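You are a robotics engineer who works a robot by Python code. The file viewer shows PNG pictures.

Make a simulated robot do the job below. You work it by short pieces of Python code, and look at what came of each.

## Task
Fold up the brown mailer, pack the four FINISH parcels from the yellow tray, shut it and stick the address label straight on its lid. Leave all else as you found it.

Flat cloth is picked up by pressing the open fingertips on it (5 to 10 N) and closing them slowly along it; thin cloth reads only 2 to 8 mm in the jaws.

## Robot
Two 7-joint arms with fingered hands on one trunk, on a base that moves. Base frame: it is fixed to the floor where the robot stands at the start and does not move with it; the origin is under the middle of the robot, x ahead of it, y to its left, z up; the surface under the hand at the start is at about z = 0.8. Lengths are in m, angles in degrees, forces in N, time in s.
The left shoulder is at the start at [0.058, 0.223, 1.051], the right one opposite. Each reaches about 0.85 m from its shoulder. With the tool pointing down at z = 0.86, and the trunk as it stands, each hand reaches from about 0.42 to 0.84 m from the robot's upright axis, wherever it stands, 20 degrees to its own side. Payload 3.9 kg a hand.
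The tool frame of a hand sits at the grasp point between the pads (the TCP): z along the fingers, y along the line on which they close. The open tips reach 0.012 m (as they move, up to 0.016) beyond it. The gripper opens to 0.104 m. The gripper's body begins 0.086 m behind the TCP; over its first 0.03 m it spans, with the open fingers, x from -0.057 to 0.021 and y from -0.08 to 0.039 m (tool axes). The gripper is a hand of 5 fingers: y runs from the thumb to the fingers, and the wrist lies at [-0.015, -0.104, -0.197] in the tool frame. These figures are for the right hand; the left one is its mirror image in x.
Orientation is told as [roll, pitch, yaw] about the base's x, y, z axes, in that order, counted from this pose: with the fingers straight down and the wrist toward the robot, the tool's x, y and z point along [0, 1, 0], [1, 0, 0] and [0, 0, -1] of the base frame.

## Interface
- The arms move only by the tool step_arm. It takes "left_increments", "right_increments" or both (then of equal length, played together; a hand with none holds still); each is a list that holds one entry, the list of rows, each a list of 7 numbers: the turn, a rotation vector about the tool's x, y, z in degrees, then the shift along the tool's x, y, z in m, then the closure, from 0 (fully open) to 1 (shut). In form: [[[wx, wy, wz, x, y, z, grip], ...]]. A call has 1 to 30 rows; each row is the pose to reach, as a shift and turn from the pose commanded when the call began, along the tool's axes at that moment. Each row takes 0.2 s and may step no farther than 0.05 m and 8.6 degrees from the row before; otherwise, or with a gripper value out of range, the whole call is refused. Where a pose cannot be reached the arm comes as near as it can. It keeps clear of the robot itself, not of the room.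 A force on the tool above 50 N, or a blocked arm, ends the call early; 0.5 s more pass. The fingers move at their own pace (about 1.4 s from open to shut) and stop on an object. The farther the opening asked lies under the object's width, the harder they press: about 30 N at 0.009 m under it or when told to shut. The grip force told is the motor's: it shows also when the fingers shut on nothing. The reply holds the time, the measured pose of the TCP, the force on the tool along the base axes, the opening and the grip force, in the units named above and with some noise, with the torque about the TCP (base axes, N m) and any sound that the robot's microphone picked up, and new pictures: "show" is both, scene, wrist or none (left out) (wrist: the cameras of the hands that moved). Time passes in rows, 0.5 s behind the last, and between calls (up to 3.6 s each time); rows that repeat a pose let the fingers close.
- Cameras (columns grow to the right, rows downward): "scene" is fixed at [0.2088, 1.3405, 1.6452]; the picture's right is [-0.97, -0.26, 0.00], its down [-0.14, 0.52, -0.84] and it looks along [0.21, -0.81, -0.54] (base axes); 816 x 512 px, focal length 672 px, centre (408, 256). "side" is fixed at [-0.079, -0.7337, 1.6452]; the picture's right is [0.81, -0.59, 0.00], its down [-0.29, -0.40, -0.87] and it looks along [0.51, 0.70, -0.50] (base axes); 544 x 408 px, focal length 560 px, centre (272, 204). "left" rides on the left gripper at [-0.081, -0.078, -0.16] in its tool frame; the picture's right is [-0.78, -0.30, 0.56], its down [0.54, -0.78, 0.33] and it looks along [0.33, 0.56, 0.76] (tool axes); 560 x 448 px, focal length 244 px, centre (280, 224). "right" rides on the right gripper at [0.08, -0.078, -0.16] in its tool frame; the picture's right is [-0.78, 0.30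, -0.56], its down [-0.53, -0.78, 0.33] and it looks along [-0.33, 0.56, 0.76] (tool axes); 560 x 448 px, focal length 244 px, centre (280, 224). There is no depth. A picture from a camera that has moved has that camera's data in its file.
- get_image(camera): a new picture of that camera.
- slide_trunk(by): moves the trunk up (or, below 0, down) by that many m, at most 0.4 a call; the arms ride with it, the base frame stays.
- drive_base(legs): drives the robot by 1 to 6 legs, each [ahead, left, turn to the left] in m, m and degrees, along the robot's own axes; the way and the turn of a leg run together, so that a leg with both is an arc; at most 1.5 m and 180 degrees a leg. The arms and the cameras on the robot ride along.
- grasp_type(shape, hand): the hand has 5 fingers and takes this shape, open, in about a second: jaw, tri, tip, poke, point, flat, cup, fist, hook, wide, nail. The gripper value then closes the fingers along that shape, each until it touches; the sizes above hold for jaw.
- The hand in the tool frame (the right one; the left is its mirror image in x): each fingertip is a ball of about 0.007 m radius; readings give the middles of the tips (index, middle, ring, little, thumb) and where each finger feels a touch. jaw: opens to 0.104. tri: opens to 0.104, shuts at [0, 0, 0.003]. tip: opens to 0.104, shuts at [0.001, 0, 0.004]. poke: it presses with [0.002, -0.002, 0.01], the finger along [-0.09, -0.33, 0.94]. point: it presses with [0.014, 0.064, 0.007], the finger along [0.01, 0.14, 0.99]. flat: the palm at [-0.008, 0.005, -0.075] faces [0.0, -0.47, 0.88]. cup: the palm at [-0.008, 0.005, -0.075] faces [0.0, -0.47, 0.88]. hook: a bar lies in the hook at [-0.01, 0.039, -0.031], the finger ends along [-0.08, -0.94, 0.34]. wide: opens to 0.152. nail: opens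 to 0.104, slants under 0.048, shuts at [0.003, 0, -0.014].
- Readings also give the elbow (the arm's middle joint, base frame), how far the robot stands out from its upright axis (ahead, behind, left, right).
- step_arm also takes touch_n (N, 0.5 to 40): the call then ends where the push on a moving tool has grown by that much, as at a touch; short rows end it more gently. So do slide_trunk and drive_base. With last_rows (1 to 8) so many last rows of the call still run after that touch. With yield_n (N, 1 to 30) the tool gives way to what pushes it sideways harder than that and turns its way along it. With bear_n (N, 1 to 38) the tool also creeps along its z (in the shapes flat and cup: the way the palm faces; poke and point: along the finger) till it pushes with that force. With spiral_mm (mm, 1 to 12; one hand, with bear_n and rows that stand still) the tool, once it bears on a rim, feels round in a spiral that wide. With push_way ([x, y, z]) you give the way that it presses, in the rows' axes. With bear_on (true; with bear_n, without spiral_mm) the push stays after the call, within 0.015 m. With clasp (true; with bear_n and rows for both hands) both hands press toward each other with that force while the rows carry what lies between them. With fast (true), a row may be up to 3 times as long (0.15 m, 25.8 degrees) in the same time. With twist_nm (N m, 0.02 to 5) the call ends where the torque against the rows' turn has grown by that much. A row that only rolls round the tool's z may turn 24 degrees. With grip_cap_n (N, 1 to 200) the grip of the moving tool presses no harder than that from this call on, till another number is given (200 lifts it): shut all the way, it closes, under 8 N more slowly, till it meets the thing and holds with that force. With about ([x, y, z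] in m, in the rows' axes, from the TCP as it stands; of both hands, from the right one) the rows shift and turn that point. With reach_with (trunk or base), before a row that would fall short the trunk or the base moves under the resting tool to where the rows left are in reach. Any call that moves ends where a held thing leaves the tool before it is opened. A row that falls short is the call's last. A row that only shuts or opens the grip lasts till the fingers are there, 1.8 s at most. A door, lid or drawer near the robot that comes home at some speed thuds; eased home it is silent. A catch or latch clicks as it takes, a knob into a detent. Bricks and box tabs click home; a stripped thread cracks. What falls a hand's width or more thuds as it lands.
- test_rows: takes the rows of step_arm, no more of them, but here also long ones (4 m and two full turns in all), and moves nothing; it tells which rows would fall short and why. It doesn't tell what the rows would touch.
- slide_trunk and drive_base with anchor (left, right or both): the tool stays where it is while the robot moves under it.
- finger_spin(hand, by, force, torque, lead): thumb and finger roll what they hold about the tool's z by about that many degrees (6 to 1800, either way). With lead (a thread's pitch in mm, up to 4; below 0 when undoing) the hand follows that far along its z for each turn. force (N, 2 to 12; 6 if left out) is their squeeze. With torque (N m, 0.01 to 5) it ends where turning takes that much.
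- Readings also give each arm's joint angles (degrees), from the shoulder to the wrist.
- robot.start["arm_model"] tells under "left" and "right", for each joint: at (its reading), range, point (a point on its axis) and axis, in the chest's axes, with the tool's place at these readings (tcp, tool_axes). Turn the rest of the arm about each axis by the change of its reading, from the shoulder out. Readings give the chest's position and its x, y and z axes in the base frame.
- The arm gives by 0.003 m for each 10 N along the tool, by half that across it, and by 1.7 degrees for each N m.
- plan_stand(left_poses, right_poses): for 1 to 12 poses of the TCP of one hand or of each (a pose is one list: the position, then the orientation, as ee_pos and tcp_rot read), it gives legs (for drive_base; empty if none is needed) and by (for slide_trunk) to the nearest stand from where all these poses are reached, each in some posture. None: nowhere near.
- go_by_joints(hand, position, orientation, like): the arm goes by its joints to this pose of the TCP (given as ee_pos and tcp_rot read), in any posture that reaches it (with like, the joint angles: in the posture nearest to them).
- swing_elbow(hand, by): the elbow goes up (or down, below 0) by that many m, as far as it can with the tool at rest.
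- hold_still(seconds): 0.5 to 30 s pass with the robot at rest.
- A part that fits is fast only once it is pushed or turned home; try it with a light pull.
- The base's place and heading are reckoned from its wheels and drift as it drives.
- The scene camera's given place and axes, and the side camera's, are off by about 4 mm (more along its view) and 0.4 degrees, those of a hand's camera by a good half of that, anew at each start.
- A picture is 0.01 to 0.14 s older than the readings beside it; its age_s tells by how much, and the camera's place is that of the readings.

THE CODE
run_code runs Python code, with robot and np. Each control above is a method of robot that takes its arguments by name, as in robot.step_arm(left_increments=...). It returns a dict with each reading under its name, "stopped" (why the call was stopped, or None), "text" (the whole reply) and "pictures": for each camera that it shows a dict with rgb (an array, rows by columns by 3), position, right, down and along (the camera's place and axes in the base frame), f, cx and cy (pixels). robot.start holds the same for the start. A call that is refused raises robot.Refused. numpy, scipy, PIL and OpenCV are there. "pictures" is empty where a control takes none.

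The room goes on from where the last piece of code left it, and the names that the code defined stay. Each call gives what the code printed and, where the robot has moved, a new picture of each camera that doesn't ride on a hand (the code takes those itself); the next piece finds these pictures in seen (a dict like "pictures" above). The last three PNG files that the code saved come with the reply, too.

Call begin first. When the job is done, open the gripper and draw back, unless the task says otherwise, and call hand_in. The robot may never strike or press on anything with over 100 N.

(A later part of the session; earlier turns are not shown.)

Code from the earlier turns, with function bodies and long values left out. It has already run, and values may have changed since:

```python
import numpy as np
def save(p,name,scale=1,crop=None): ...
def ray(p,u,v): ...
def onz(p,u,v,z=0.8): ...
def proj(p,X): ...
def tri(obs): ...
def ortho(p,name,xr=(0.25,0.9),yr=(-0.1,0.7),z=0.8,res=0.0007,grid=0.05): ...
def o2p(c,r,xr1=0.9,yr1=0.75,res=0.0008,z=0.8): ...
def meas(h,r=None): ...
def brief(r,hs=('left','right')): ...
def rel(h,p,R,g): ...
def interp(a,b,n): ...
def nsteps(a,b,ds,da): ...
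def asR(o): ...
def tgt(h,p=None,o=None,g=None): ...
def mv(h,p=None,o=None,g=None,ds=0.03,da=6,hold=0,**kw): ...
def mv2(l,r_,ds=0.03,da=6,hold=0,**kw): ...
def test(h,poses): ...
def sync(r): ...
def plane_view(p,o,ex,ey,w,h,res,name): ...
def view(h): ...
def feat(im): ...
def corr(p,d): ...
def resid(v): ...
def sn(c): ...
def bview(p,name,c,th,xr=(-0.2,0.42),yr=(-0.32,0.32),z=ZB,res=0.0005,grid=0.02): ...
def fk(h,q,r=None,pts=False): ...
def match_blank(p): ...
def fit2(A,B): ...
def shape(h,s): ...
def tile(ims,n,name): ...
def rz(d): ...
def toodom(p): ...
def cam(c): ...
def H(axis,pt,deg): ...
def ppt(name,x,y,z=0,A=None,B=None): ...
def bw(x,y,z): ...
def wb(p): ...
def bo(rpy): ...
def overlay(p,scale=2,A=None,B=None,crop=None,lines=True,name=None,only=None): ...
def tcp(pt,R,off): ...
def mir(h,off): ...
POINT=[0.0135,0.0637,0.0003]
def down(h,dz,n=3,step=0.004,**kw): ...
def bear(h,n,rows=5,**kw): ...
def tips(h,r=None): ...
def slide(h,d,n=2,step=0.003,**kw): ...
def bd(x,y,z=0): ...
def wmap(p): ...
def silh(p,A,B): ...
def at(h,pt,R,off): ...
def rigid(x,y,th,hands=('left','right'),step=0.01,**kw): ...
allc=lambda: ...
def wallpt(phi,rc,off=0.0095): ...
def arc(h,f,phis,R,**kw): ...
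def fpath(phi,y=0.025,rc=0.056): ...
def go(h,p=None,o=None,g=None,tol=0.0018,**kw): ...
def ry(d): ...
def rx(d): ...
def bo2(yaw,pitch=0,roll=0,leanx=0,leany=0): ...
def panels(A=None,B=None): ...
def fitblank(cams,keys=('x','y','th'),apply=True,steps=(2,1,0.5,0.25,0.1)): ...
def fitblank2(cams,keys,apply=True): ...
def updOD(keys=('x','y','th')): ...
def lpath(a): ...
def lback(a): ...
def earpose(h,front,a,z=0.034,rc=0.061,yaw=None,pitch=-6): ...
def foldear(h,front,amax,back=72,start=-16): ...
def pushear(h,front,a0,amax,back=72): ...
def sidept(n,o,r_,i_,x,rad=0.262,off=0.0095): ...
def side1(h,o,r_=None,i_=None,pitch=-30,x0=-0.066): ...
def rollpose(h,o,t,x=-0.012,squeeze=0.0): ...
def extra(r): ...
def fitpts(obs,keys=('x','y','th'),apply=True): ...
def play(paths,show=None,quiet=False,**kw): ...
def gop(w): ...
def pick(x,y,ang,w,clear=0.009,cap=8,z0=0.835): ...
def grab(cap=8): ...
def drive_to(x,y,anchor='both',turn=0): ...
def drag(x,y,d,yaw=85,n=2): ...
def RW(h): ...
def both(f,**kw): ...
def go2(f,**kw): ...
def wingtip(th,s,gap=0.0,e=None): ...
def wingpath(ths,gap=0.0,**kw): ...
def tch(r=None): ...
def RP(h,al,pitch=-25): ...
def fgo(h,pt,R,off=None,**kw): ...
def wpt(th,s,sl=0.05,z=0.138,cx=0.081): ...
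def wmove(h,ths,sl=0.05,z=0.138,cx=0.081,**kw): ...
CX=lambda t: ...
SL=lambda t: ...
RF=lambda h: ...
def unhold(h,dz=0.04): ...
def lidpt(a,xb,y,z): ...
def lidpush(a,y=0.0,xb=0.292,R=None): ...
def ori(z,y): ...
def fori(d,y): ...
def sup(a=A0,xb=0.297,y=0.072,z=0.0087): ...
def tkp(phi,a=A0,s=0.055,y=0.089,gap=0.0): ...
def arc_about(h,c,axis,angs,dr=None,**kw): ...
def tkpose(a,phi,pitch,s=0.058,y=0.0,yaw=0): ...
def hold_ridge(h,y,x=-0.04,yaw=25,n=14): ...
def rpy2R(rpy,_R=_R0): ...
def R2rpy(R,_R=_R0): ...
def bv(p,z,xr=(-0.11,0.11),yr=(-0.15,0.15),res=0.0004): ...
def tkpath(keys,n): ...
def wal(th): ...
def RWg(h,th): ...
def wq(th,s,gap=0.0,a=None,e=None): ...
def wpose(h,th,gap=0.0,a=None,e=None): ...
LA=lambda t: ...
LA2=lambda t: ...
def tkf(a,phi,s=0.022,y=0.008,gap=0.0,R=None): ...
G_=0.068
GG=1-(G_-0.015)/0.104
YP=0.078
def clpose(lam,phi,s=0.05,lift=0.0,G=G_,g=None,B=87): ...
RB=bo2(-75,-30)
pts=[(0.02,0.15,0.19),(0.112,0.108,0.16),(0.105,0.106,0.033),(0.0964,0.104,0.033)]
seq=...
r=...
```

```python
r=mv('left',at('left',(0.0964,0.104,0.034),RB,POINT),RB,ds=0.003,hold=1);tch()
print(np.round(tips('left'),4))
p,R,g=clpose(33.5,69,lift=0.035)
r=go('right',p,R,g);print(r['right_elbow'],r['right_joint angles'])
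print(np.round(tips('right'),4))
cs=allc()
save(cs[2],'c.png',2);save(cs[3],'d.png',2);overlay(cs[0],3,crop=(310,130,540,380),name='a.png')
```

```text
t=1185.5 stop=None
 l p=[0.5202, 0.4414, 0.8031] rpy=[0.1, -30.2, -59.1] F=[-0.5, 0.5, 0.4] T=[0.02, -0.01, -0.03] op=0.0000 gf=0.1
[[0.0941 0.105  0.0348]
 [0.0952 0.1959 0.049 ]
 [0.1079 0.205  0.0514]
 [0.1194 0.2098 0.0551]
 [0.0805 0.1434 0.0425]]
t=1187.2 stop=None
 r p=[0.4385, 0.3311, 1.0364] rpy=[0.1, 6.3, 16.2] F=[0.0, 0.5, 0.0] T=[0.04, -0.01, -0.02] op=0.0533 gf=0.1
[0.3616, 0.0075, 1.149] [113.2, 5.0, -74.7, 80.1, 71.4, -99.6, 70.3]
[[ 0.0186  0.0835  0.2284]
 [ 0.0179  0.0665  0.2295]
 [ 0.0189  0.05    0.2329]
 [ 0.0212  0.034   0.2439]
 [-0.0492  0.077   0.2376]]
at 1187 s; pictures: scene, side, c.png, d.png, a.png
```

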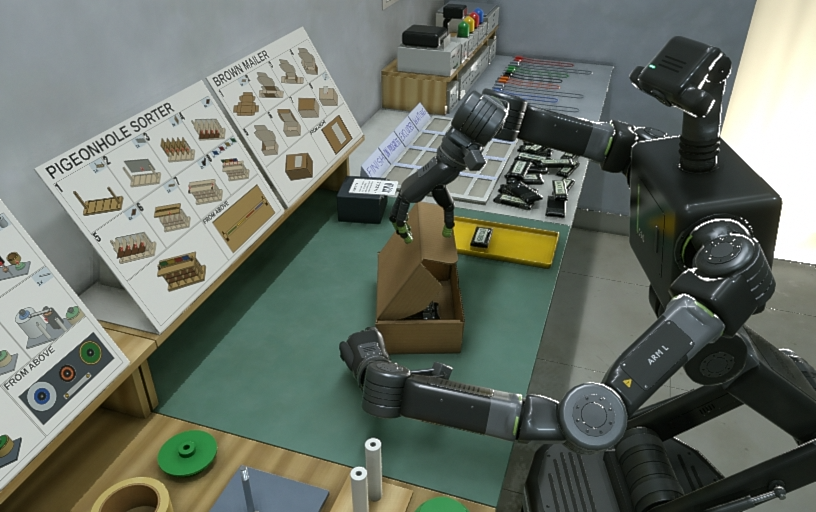

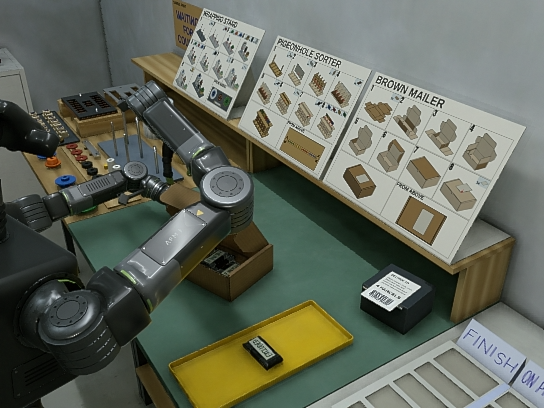

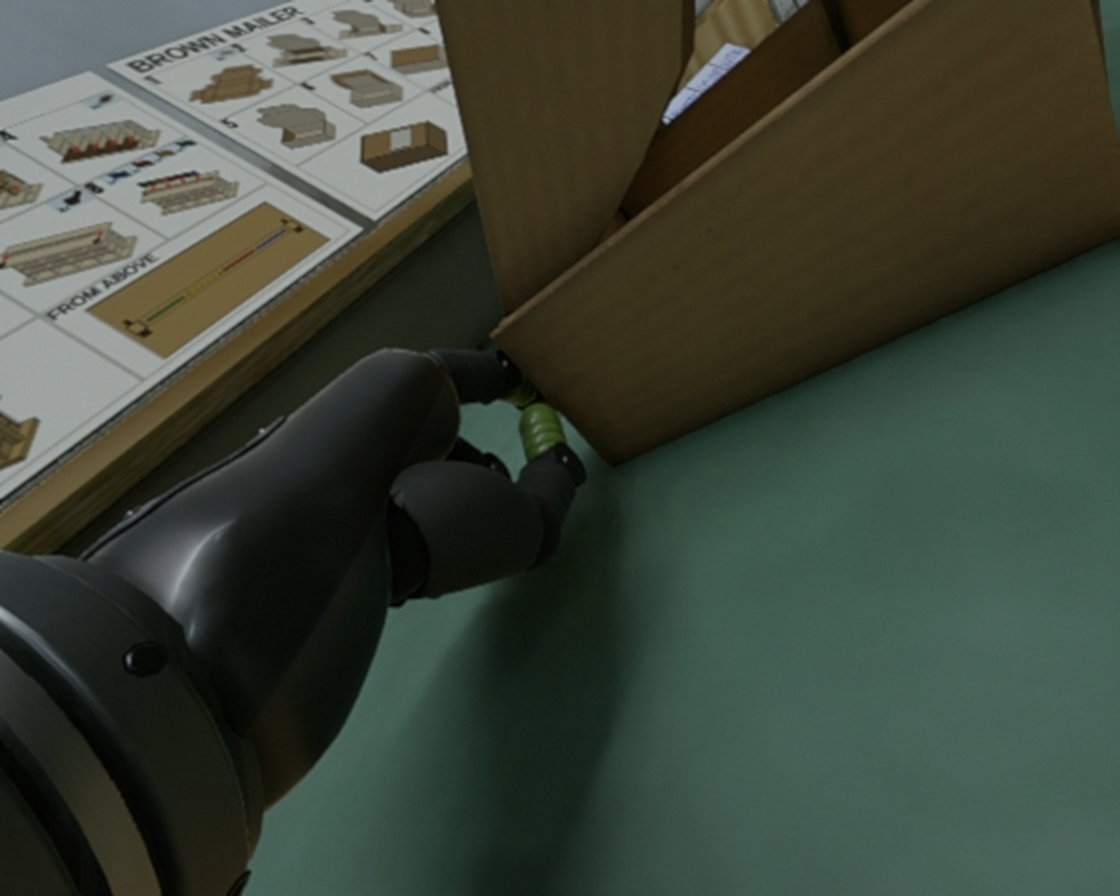

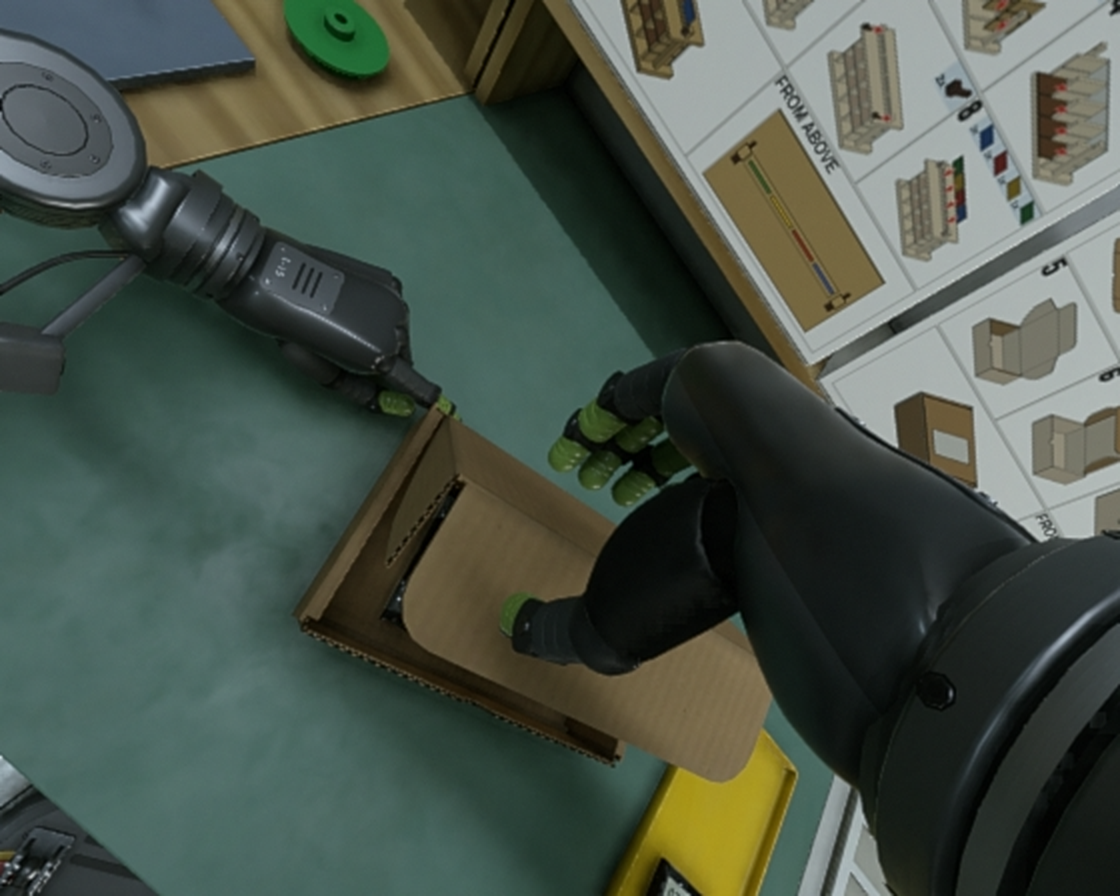

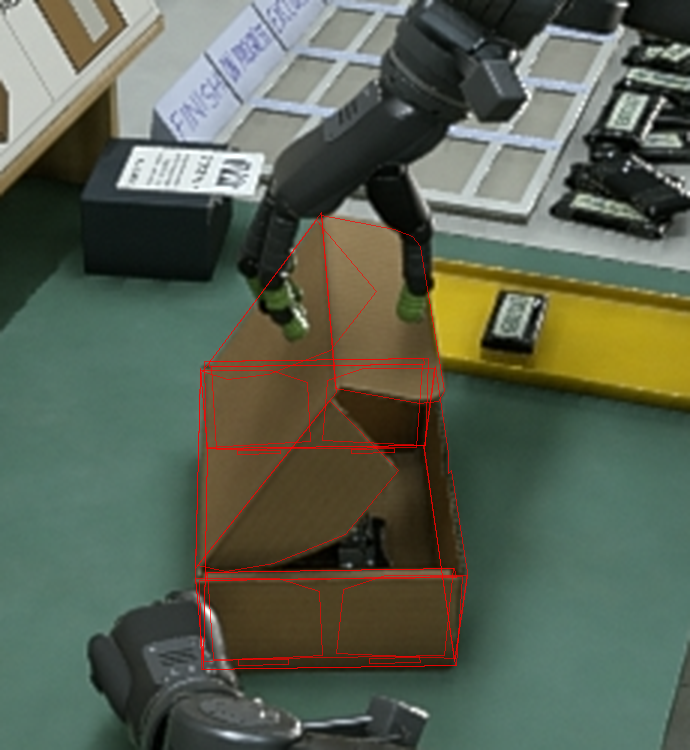

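```python
P=[clpose(33.5,69,lift=l) for l in np.linspace(0.035,0,6)[1:]]+[clpose(l,69) for l in (36,39,42)]
r=play({'right':P+[P[-1]]*2});tch();print(np.round(tips('right'),4))
P=[clpose(42+(50-42)*s,69+(88-69)*s) for s in np.linspace(0,1,8)[1:]]
r=play({'right':P+[P[-1]]*2});tch();print(np.round(tips('right'),4));brief(r)
cs=allc()
save(cs[2],'c.png',2);save(cs[3],'d.png',2);overlay(cs[0],3,A={'lid':53,'tuck':88},crop=(310,130,540,380),name='a.png')
```

```text
t=1189.3 stop=None
 r p=[0.4189, 0.3262, 0.9837] rpy=[-0.2, -2.4, 16.1] F=[0.1, 0.1, 0.9] T=[-0.03, 0.05, 0.02] op=0.0532 gf=0.0
 right_touch: [None, None, None, None, [0.0004, -0.0316, 0.0101]]
right [None, None, None, None, [-0.0666, 0.0786, 0.1723]]
[[-0.0007  0.0842  0.1808]
 [-0.0016  0.0672  0.182 ]
 [-0.0013  0.0508  0.1855]
 [-0.0006  0.0348  0.1968]
 [-0.0705  0.0777  0.1794]]
t=1191.2 stop=None
 r p=[0.4096, 0.3234, 0.9577] rpy=[-0.1, -18.9, 16.1] F=[-1.2, -0.7, 1.8] T=[0.0, 0.07, -0.01] op=0.0536 gf=0.1
 left_touch: [[-0.0211, 0.0538, -0.0336], None, None, None, None]
 right_touch: [None, None, None, None, [-0.0004, -0.0312, 0.0081]]
left [[0.0806, 0.125, 0.0592], None, None, None, None]
right [None, None, None, None, [-0.072, 0.0777, 0.1399]]
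[[-0.0111  0.0842  0.1648]
 [-0.0122  0.0672  0.1656]
 [-0.0129  0.0507  0.1691]
 [-0.0154  0.0347  0.1802]
 [-0.0775  0.0776  0.1436]]
t=1191.2 stop=None
 l p=[0.52, 0.4402, 0.8032] rpy=[0.1, -30.1, -59.1] F=[-0.1, 0.6, 0.1] T=[-0.04, 0.0, 0.01] op=0.0000 gf=0.0
 r p=[0.4096, 0.3234, 0.9577] rpy=[-0.1, -18.9, 16.1] F=[-1.2, -0.7, 1.8] T=[0.0, 0.07, -0.01] op=0.0536 gf=0.1
 left_touch: [[-0.0211, 0.0538, -0.0336], None, None, None, None]
 right_touch: [None, None, None, None, [-0.0004, -0.0312, 0.0081]]
at 1191 s; pictures: scene, side, c.png, d.png, a.png
```

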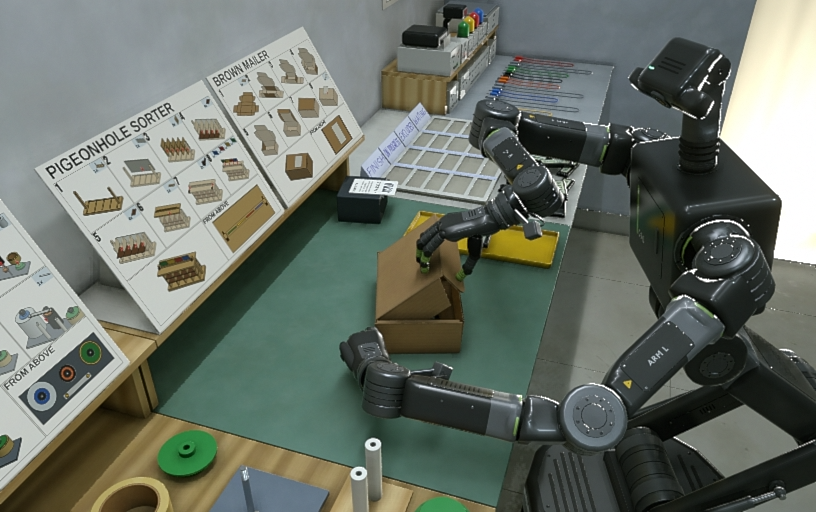

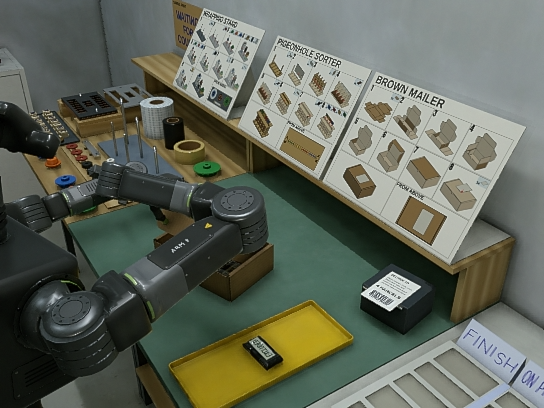

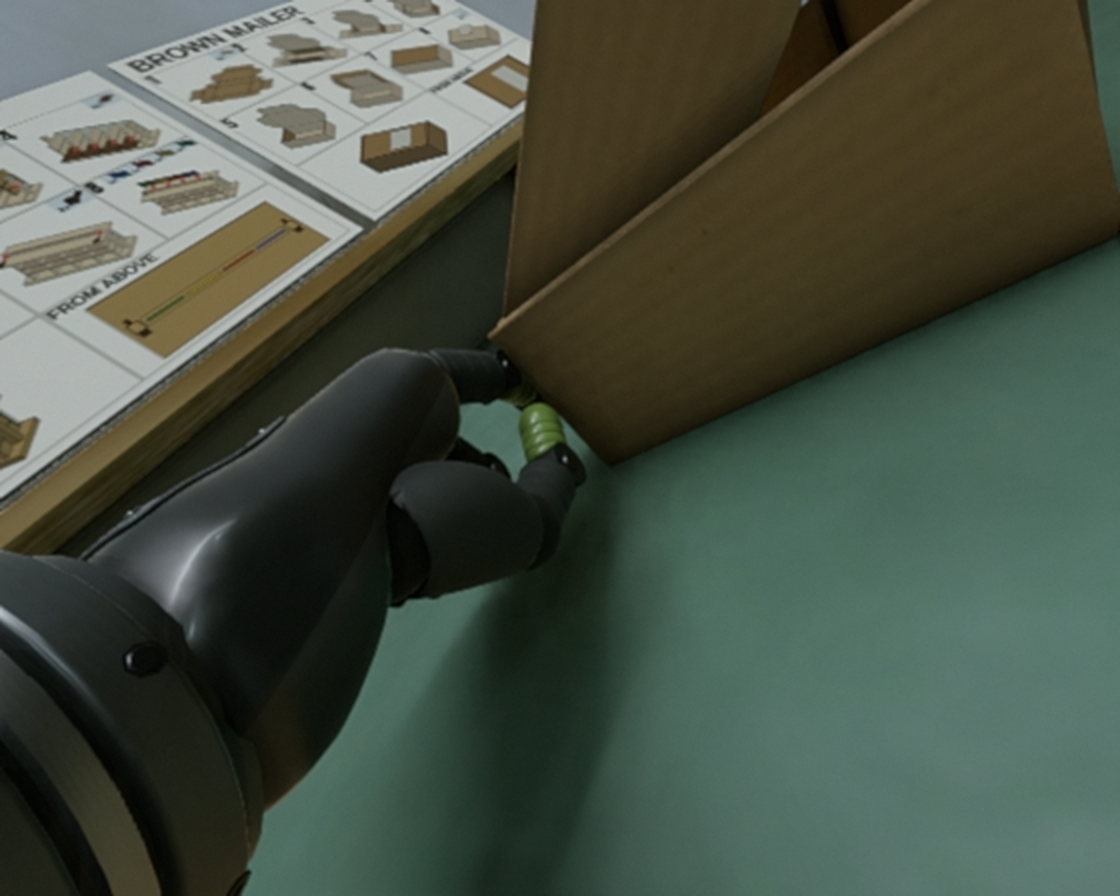

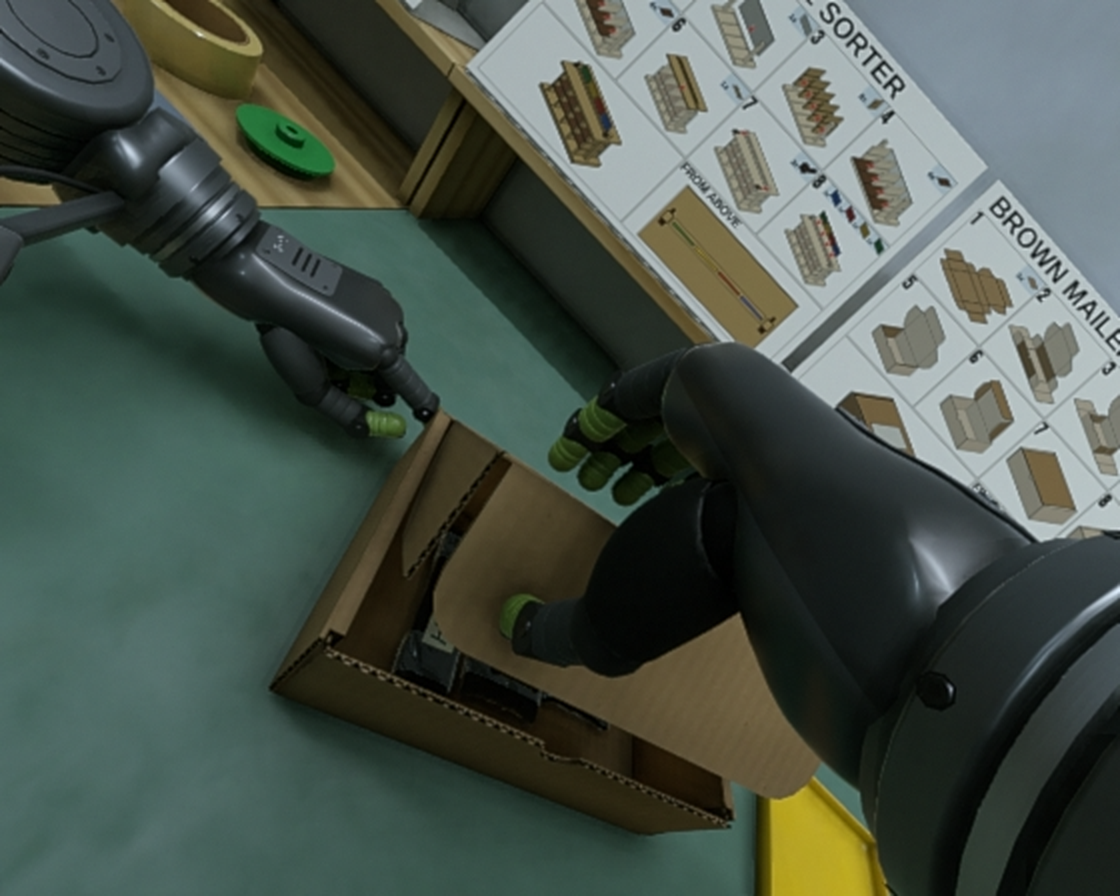

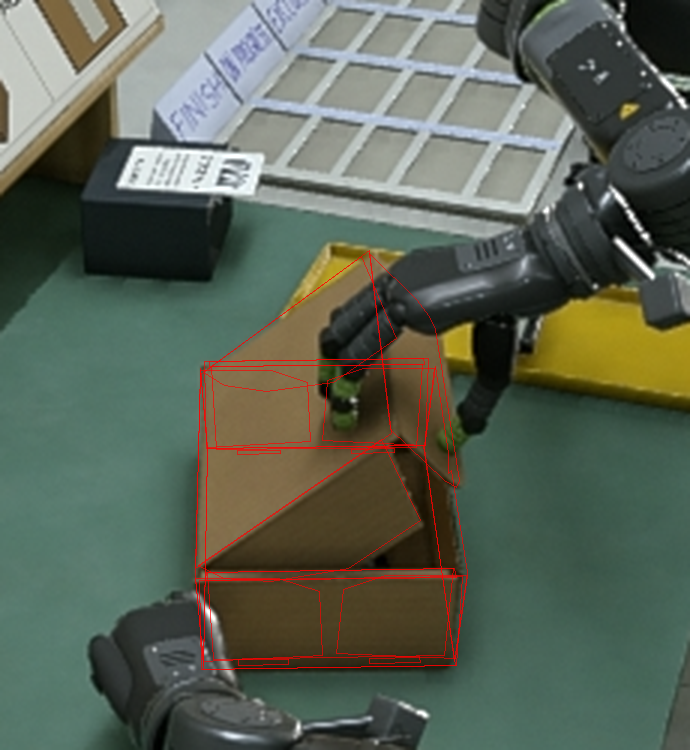

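```python
P=[clpose(50+5*s,88+13*s) for s in np.linspace(0,1,7)[1:]]+[clpose(l,101) for l in (56.5,58,59,60)]
r=play({'right':P+[P[-1]]*2});tch();print(np.round(tips('right'),4));brief(r)
cs=allc()
save(cs[1],'c.png',4,(140,190,300,320));save(cs[3],'d.png',2);overlay(cs[0],5,A={'lid':63,'tuck':101},crop=(350,200,520,370),name='a.png')
```

```text
t=1193.9 stop=None
 r p=[0.4067, 0.323, 0.9295] rpy=[-0.1, -30.8, 16.3] F=[-2.6, -0.8, 2.0] T=[-0.04, 0.08, 0.0] op=0.0542 gf=0.0
 left_touch: [[-0.0199, 0.0542, -0.0325], None, None, None, None]
 right_touch: [None, None, None, None, [-0.0006, -0.0313, 0.0079]]
left [[0.0825, 0.1244, 0.0586], None, None, None, None]
right [None, None, None, None, [-0.0709, 0.0778, 0.1067]]
[[-0.0162  0.0847  0.1435]
 [-0.0174  0.0677  0.144 ]
 [-0.0187  0.0512  0.1474]
 [-0.0235  0.0352  0.1576]
 [-0.0758  0.0783  0.1082]]
t=1193.9 stop=None
 l p=[0.5202, 0.4402, 0.8033] rpy=[-0.1, -30.1, -58.8] F=[2.6, 0.9, 0.9] T=[-0.06, 0.14, 0.07] op=0.0000 gf=0.1
 r p=[0.4067, 0.323, 0.9295] rpy=[-0.1, -30.8, 16.3] F=[-2.6, -0.8, 2.0] T=[-0.04, 0.08, 0.0] op=0.0542 gf=0.0
 left_touch: [[-0.0199, 0.0542, -0.0325], None, None, None, None]
 right_touch: [None, None, None, None, [-0.0006, -0.0313, 0.0079]]
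at 1194 s; pictures: scene, side, c.png, d.png, a.png
```

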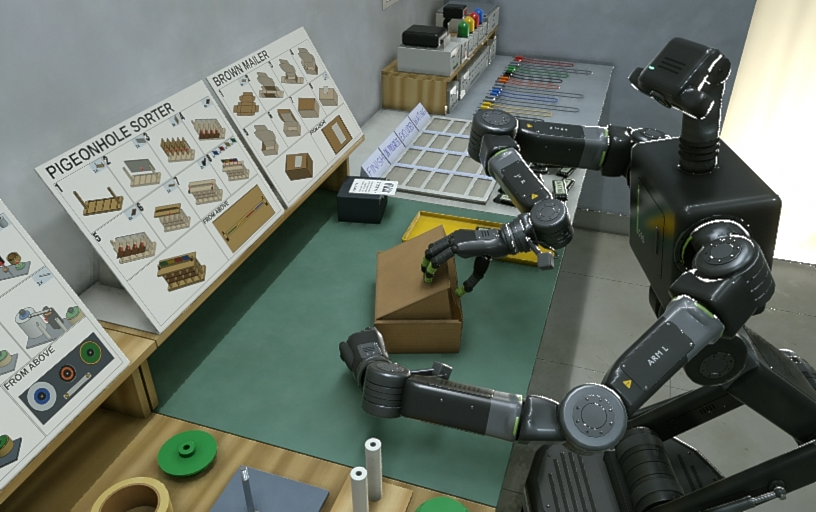

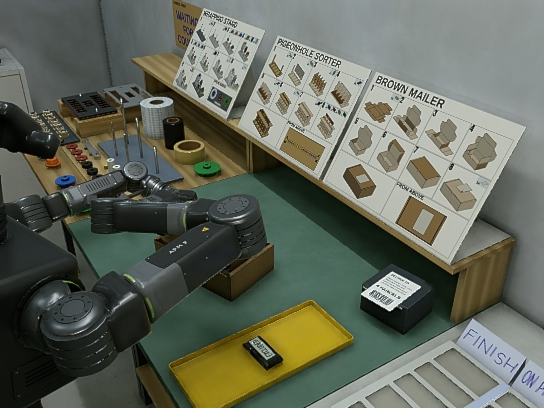

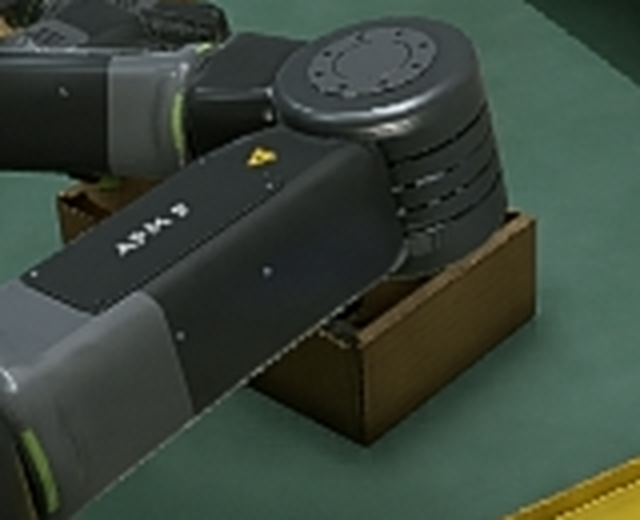

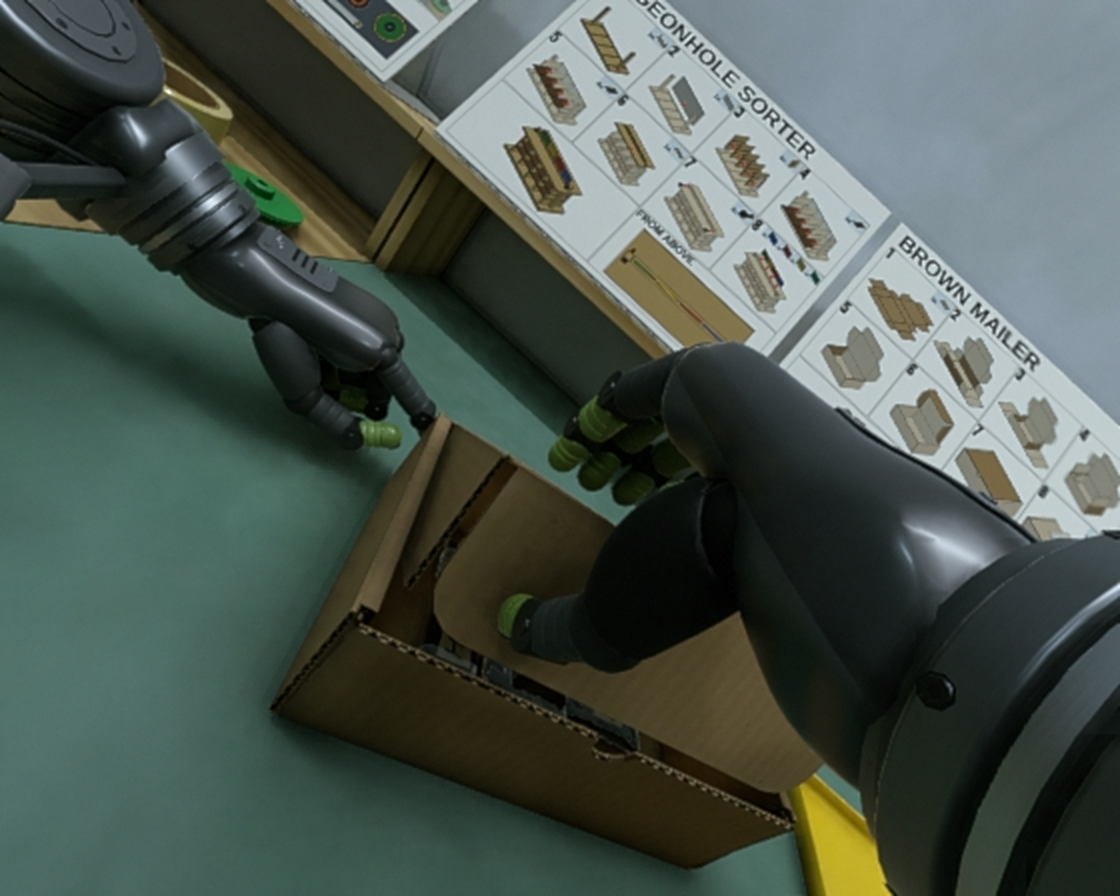

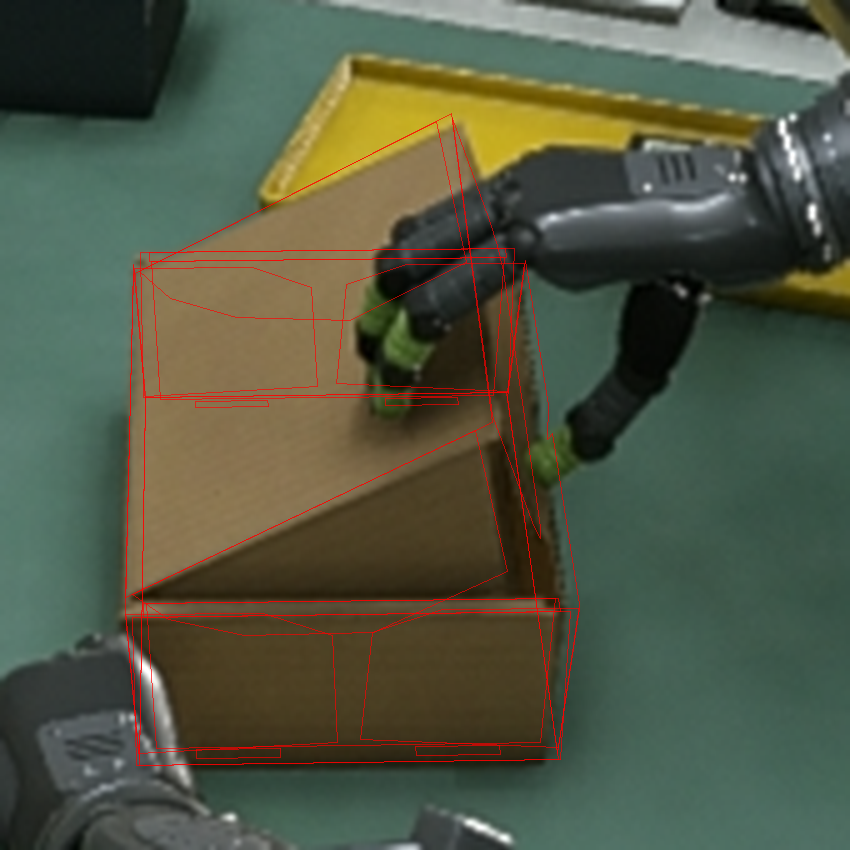

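```python
P=[clpose(l,101) for l in (61,62,63,64,65,66)]
r=play({'right':P+[P[-1]]*2},touch_n=5);tch();print(np.round(tips('right'),4));brief(r)
cs=allc()
save(cs[1],'c.png',4,(140,190,300,320));save(cs[3],'d.png',3,(110,180,440,448));overlay(cs[0],5,A={'lid':69,'tuck':101},crop=(350,200,520,370),name='a.png')
```

```text
t=1196.0 stop=None
 r p=[0.4017, 0.3201, 0.9148] rpy=[-0.3, -36.7, 16.5] F=[-2.1, -0.8, 1.3] T=[0.0, 0.07, -0.01] op=0.0542 gf=0.0
 left_touch: [[-0.0203, 0.0535, -0.0328], None, None, None, None]
 right_touch: [None, None, None, None, [-0.0005, -0.0313, 0.0077]]
left [[0.0819, 0.125, 0.0587], None, None, None, None]
right [None, None, None, None, [-0.0741, 0.0764, 0.0899]]
[[-0.0234  0.0834  0.1319]
 [-0.0247  0.0664  0.1324]
 [-0.0263  0.0499  0.1357]
 [-0.032   0.034   0.1454]
 [-0.08    0.0772  0.0911]]
t=1196.0 stop=None
 l p=[0.5202, 0.4402, 0.8035] rpy=[-0.1, -30.1, -58.8] F=[1.7, 0.9, 1.5] T=[-0.01, 0.1, 0.06] op=0.0000 gf=0.1
 r p=[0.4017, 0.3201, 0.9148] rpy=[-0.3, -36.7, 16.5] F=[-2.1, -0.8, 1.3] T=[0.0, 0.07, -0.01] op=0.0542 gf=0.0
 left_touch: [[-0.0203, 0.0535, -0.0328], None, None, None, None]
 right_touch: [None, None, None, None, [-0.0005, -0.0313, 0.0077]]
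at 1196 s; pictures: scene, side, c.png, d.png, a.png
```

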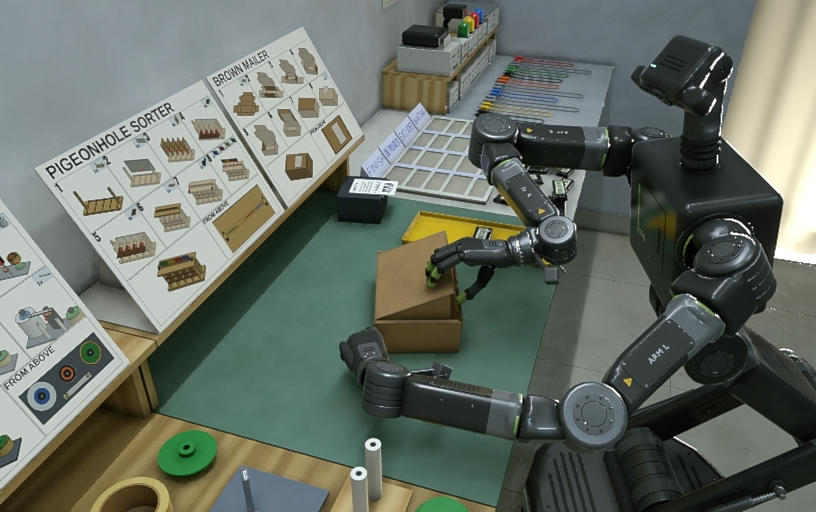

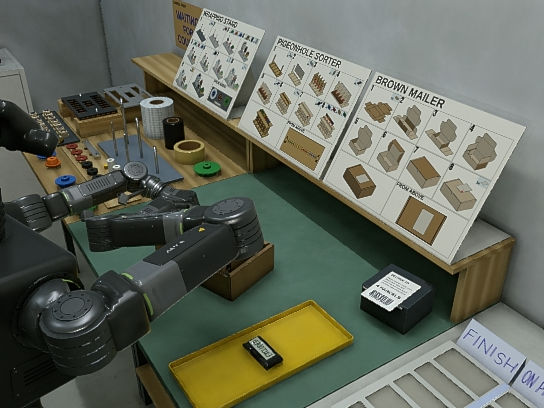

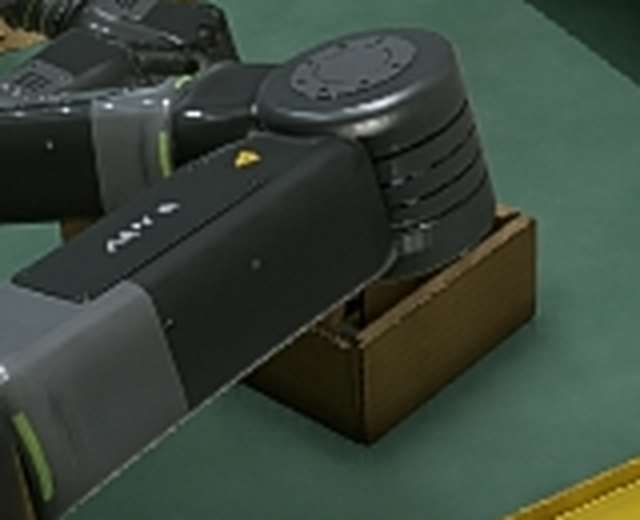

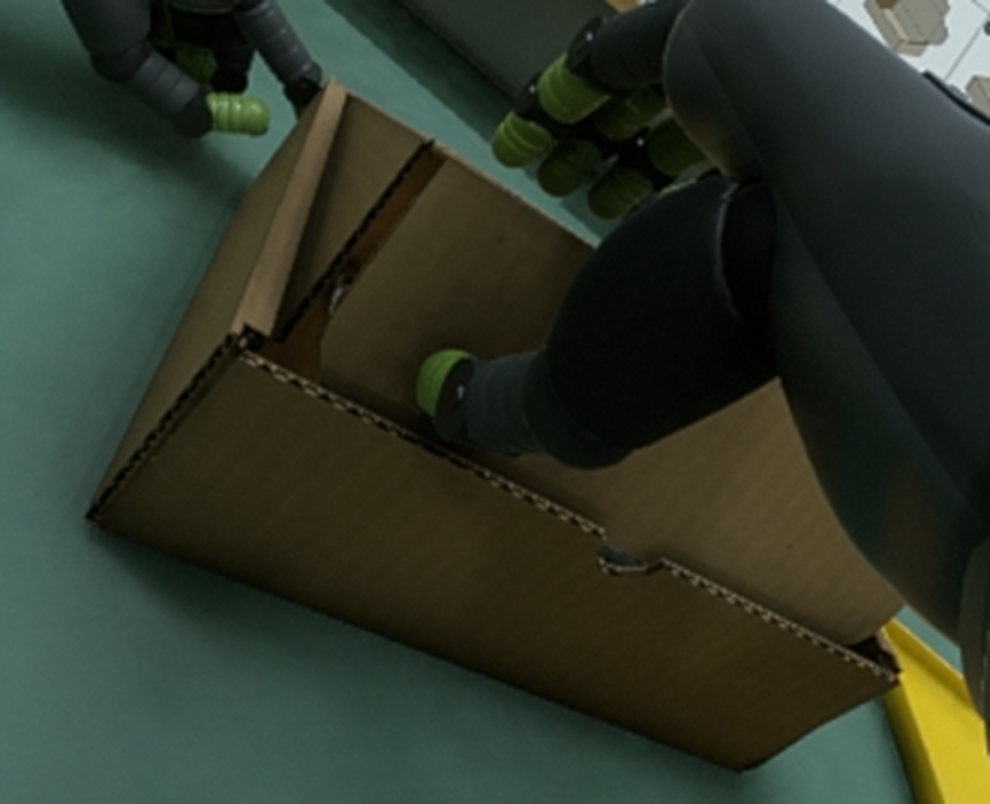

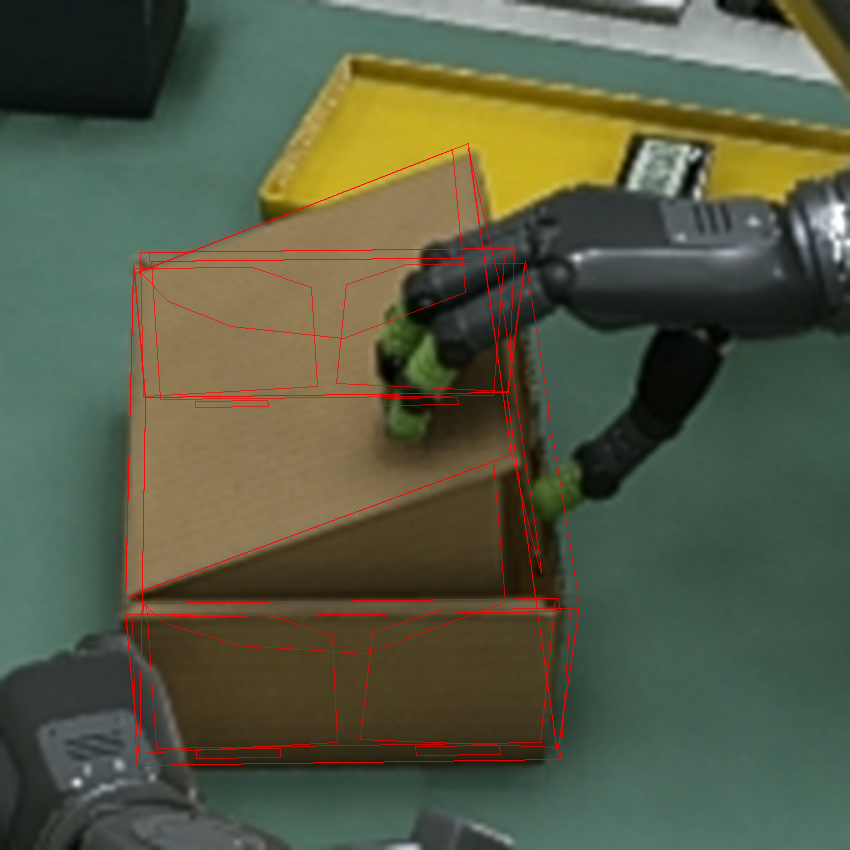

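```python
P=[clpose(66+9*t,101-6*t,s=0.05-0.0235*t) for t in np.linspace(0,1,9)[1:]]
for p,R,g in P[::2]+[P[-1]]: print(np.round(wb(p+R@[0,-0.0345,0.0035]),4),np.round(wb(p+R@[0,0.0335,0.0035]),4),np.round(R2rpy(R),1))
r=play({'right':P+[P[-1]]*2},touch_n=8);tch();print(np.round(tips('right'),4));brief(r)
cs=allc()
save(cs[1],'c.png',4,(140,190,300,320));save(cs[3],'d.png',3,(110,180,440,448));overlay(cs[0],5,A={'lid':78,'tuck':95},crop=(350,200,520,370),name='a.png')
```

```text
[-0.0782  0.078   0.0904] [-0.0215  0.078   0.1278] [  0.  -33.4  16.3]
[-0.0787  0.078   0.0903] [-0.0185  0.078   0.1218] [  0.  -27.6  16.3]
[-0.0791  0.078   0.0901] [-0.0165  0.078   0.1165] [ -0.  -22.9  16.3]
[-0.0795  0.078   0.0899] [-0.0151  0.078   0.1117] [  0.  -18.7  16.3]
[-0.0796  0.078   0.0898] [-0.0145  0.078   0.1095] [  0.  -16.8  16.3]
t=1198.5 stop=None
 r p=[0.4087, 0.3241, 0.906] rpy=[-0.1, -16.8, 16.0] F=[-1.8, -0.8, 2.5] T=[-0.03, -0.12, 0.01] op=0.0500 gf=0.9
 left_touch: [[-0.0199, 0.0537, -0.0334], None, None, None, None]
 right_touch: [None, [-0.0098, 0.0295, 0.0121], None, None, [0.0005, -0.0298, 0.0064]]
left [[0.0822, 0.1252, 0.0591], None, None, None, None]
right [None, [-0.0141, 0.0689, 0.103], None, None, [-0.0725, 0.0796, 0.0913]]
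[[-0.015   0.0847  0.1108]
 [-0.0146  0.0678  0.1113]
 [-0.0201  0.0518  0.1123]
 [-0.0217  0.0353  0.1251]
 [-0.0786  0.0794  0.0926]]
t=1198.5 stop=None
 l p=[0.5202, 0.4402, 0.8033] rpy=[0.0, -30.1, -58.8] F=[1.9, 1.6, 0.1] T=[-0.05, 0.09, 0.08] op=0.0000 gf=0.0
 r p=[0.4087, 0.3241, 0.906] rpy=[-0.1, -16.8, 16.0] F=[-1.8, -0.8, 2.5] T=[-0.03, -0.12, 0.01] op=0.0500 gf=0.9
 left_touch: [[-0.0199, 0.0537, -0.0334], None, None, None, None]
 right_touch: [None, [-0.0098, 0.0295, 0.0121], None, None, [0.0005, -0.0298, 0.0064]]
at 1199 s; pictures: scene, side, c.png, d.png, a.png
```

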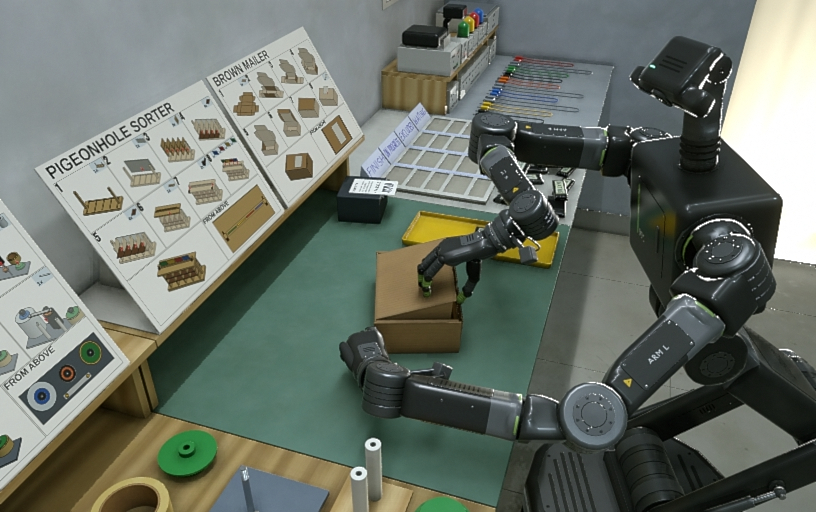

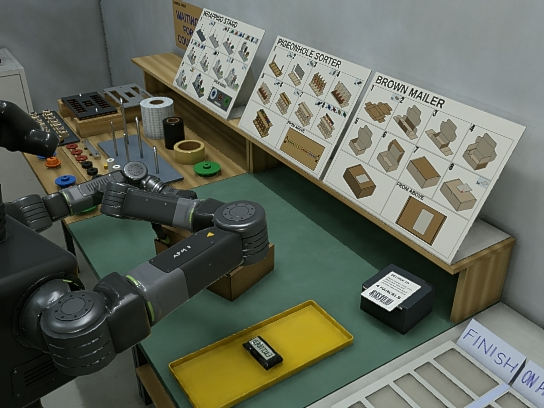

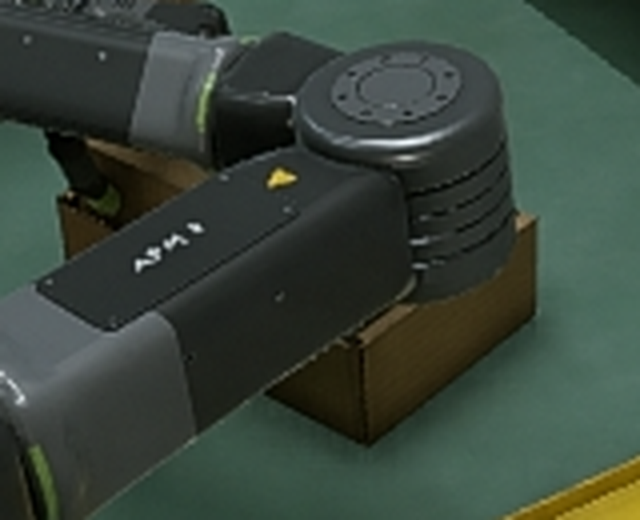

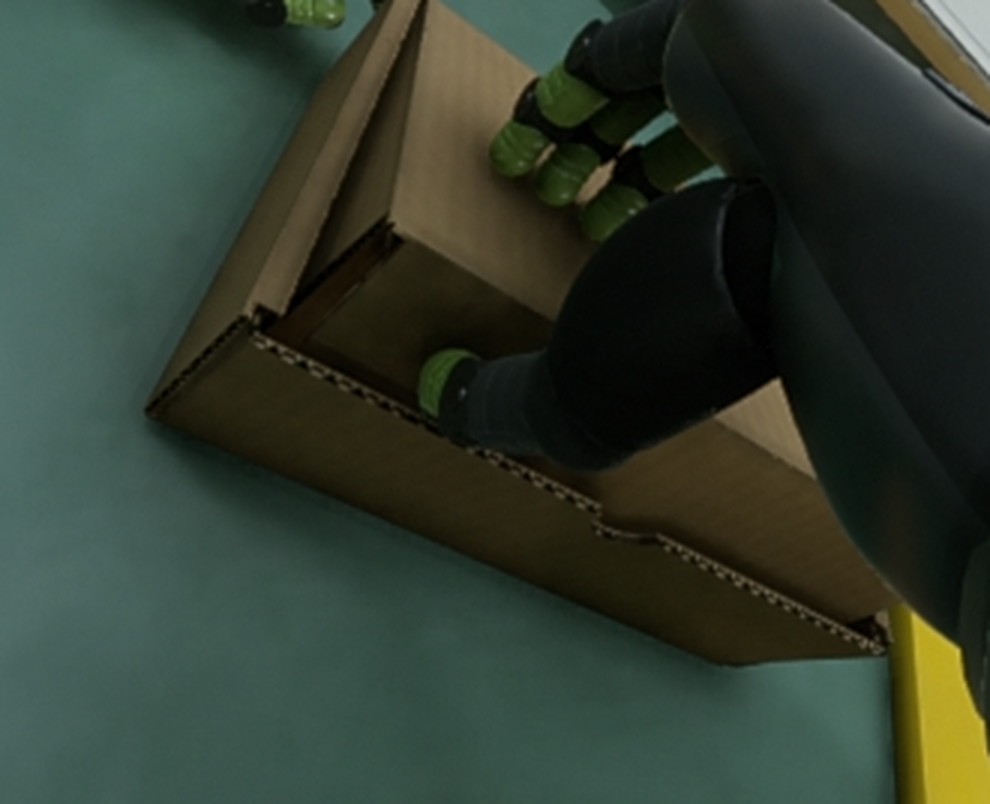

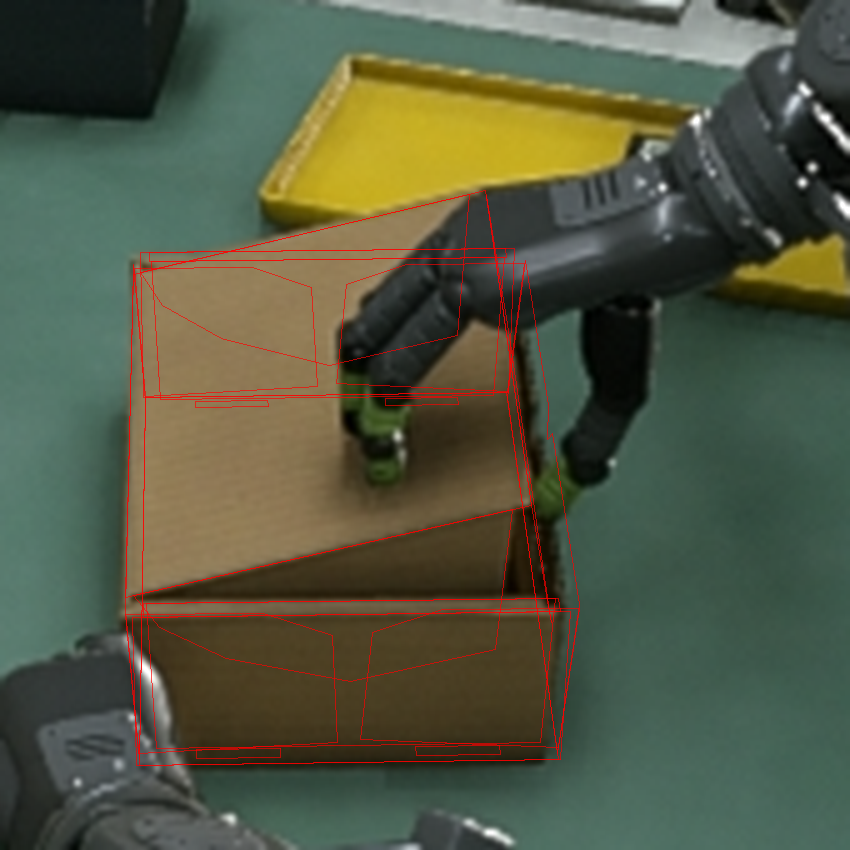

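```python
def fpose(x,z,pitch,g,y=YP):
    R=bo2(0,pitch);half=(0.015+0.104*(1-g))/2
    return (bw(x,y,z)-R@np.array([0,half,0.0035]),R,g)
P=[fpose(-0.0148-0.001*t,0.1095-0.004*t,-16.8+16.8*t,GG+(0.25-GG)*t) for t in np.linspace(0,1,7)[1:]]
r=play({'right':P+[P[-1]]*2});tch();print(np.round(tips('right'),4))
P=[fpose(-0.0158-0.002*t,0.1055-0.017*t,6*t,0.25) for t in np.linspace(0,1,9)[1:]]
r=play({'right':P+[P[-1]]*2},touch_n=9);tch();print(np.round(tips('right'),4));brief(r)
cs=allc()
save(cs[1],'c.png',4,(140,190,300,320));save(cs[3],'d.png',3,(110,180,440,448));overlay(cs[0],5,A={'lid':90,'tuck':90},crop=(350,200,520,370),name='a.png')
```

```text
t=1200.6 stop=None
 r p=[0.3933, 0.3193, 0.9088] rpy=[0.1, 0.0, 16.4] F=[0.9, -0.2, 1.8] T=[0.05, -0.13, 0.0] op=0.0798 gf=0.2
 left_touch: [[-0.0194, 0.0558, -0.0342], None, None, None, None]
 right_touch: [None, [-0.0089, 0.0496, 0.0122], None, None, None]
left [[0.0828, 0.124, 0.0607], None, None, None, None]
right [None, [-0.0123, 0.0698, 0.0966], None, None, None]
[[-0.016   0.0846  0.1044]
 [-0.0131  0.0674  0.1046]
 [-0.0162  0.0506  0.1079]
 [-0.0145  0.0366  0.1221]
 [-0.1083  0.079   0.1058]]
t=1202.9 stop=None
 r p=[0.3918, 0.3183, 0.8972] rpy=[-0.1, 6.0, 16.3] F=[-1.5, -0.3, 1.2] T=[0.03, -0.1, 0.0] op=0.0781 gf=0.0
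 right_touch: [None, [-0.0075, 0.0453, 0.0121], None, None, None]
right [None, [-0.0198, 0.0706, 0.0804], None, None, None]
[[-0.0185  0.084   0.088 ]
 [-0.0196  0.0672  0.0888]
 [-0.0183  0.05    0.0916]
 [-0.0152  0.036   0.1057]
 [-0.1101  0.0785  0.0991]]
t=1202.9 stop=None
 l p=[0.5199, 0.4402, 0.8033] rpy=[0.2, -30.1, -59.0] F=[0.6, -0.8, 0.2] T=[0.03, -0.03, -0.01] op=0.0961 gf=0.0
 r p=[0.3918, 0.3183, 0.8972] rpy=[-0.1, 6.0, 16.3] F=[-1.5, -0.3, 1.2] T=[0.03, -0.1, 0.0] op=0.0781 gf=0.0
 right_touch: [None, [-0.0075, 0.0453, 0.0121], None, None, None]
at 1203 s; pictures: scene, side, c.png, d.png, a.png
```

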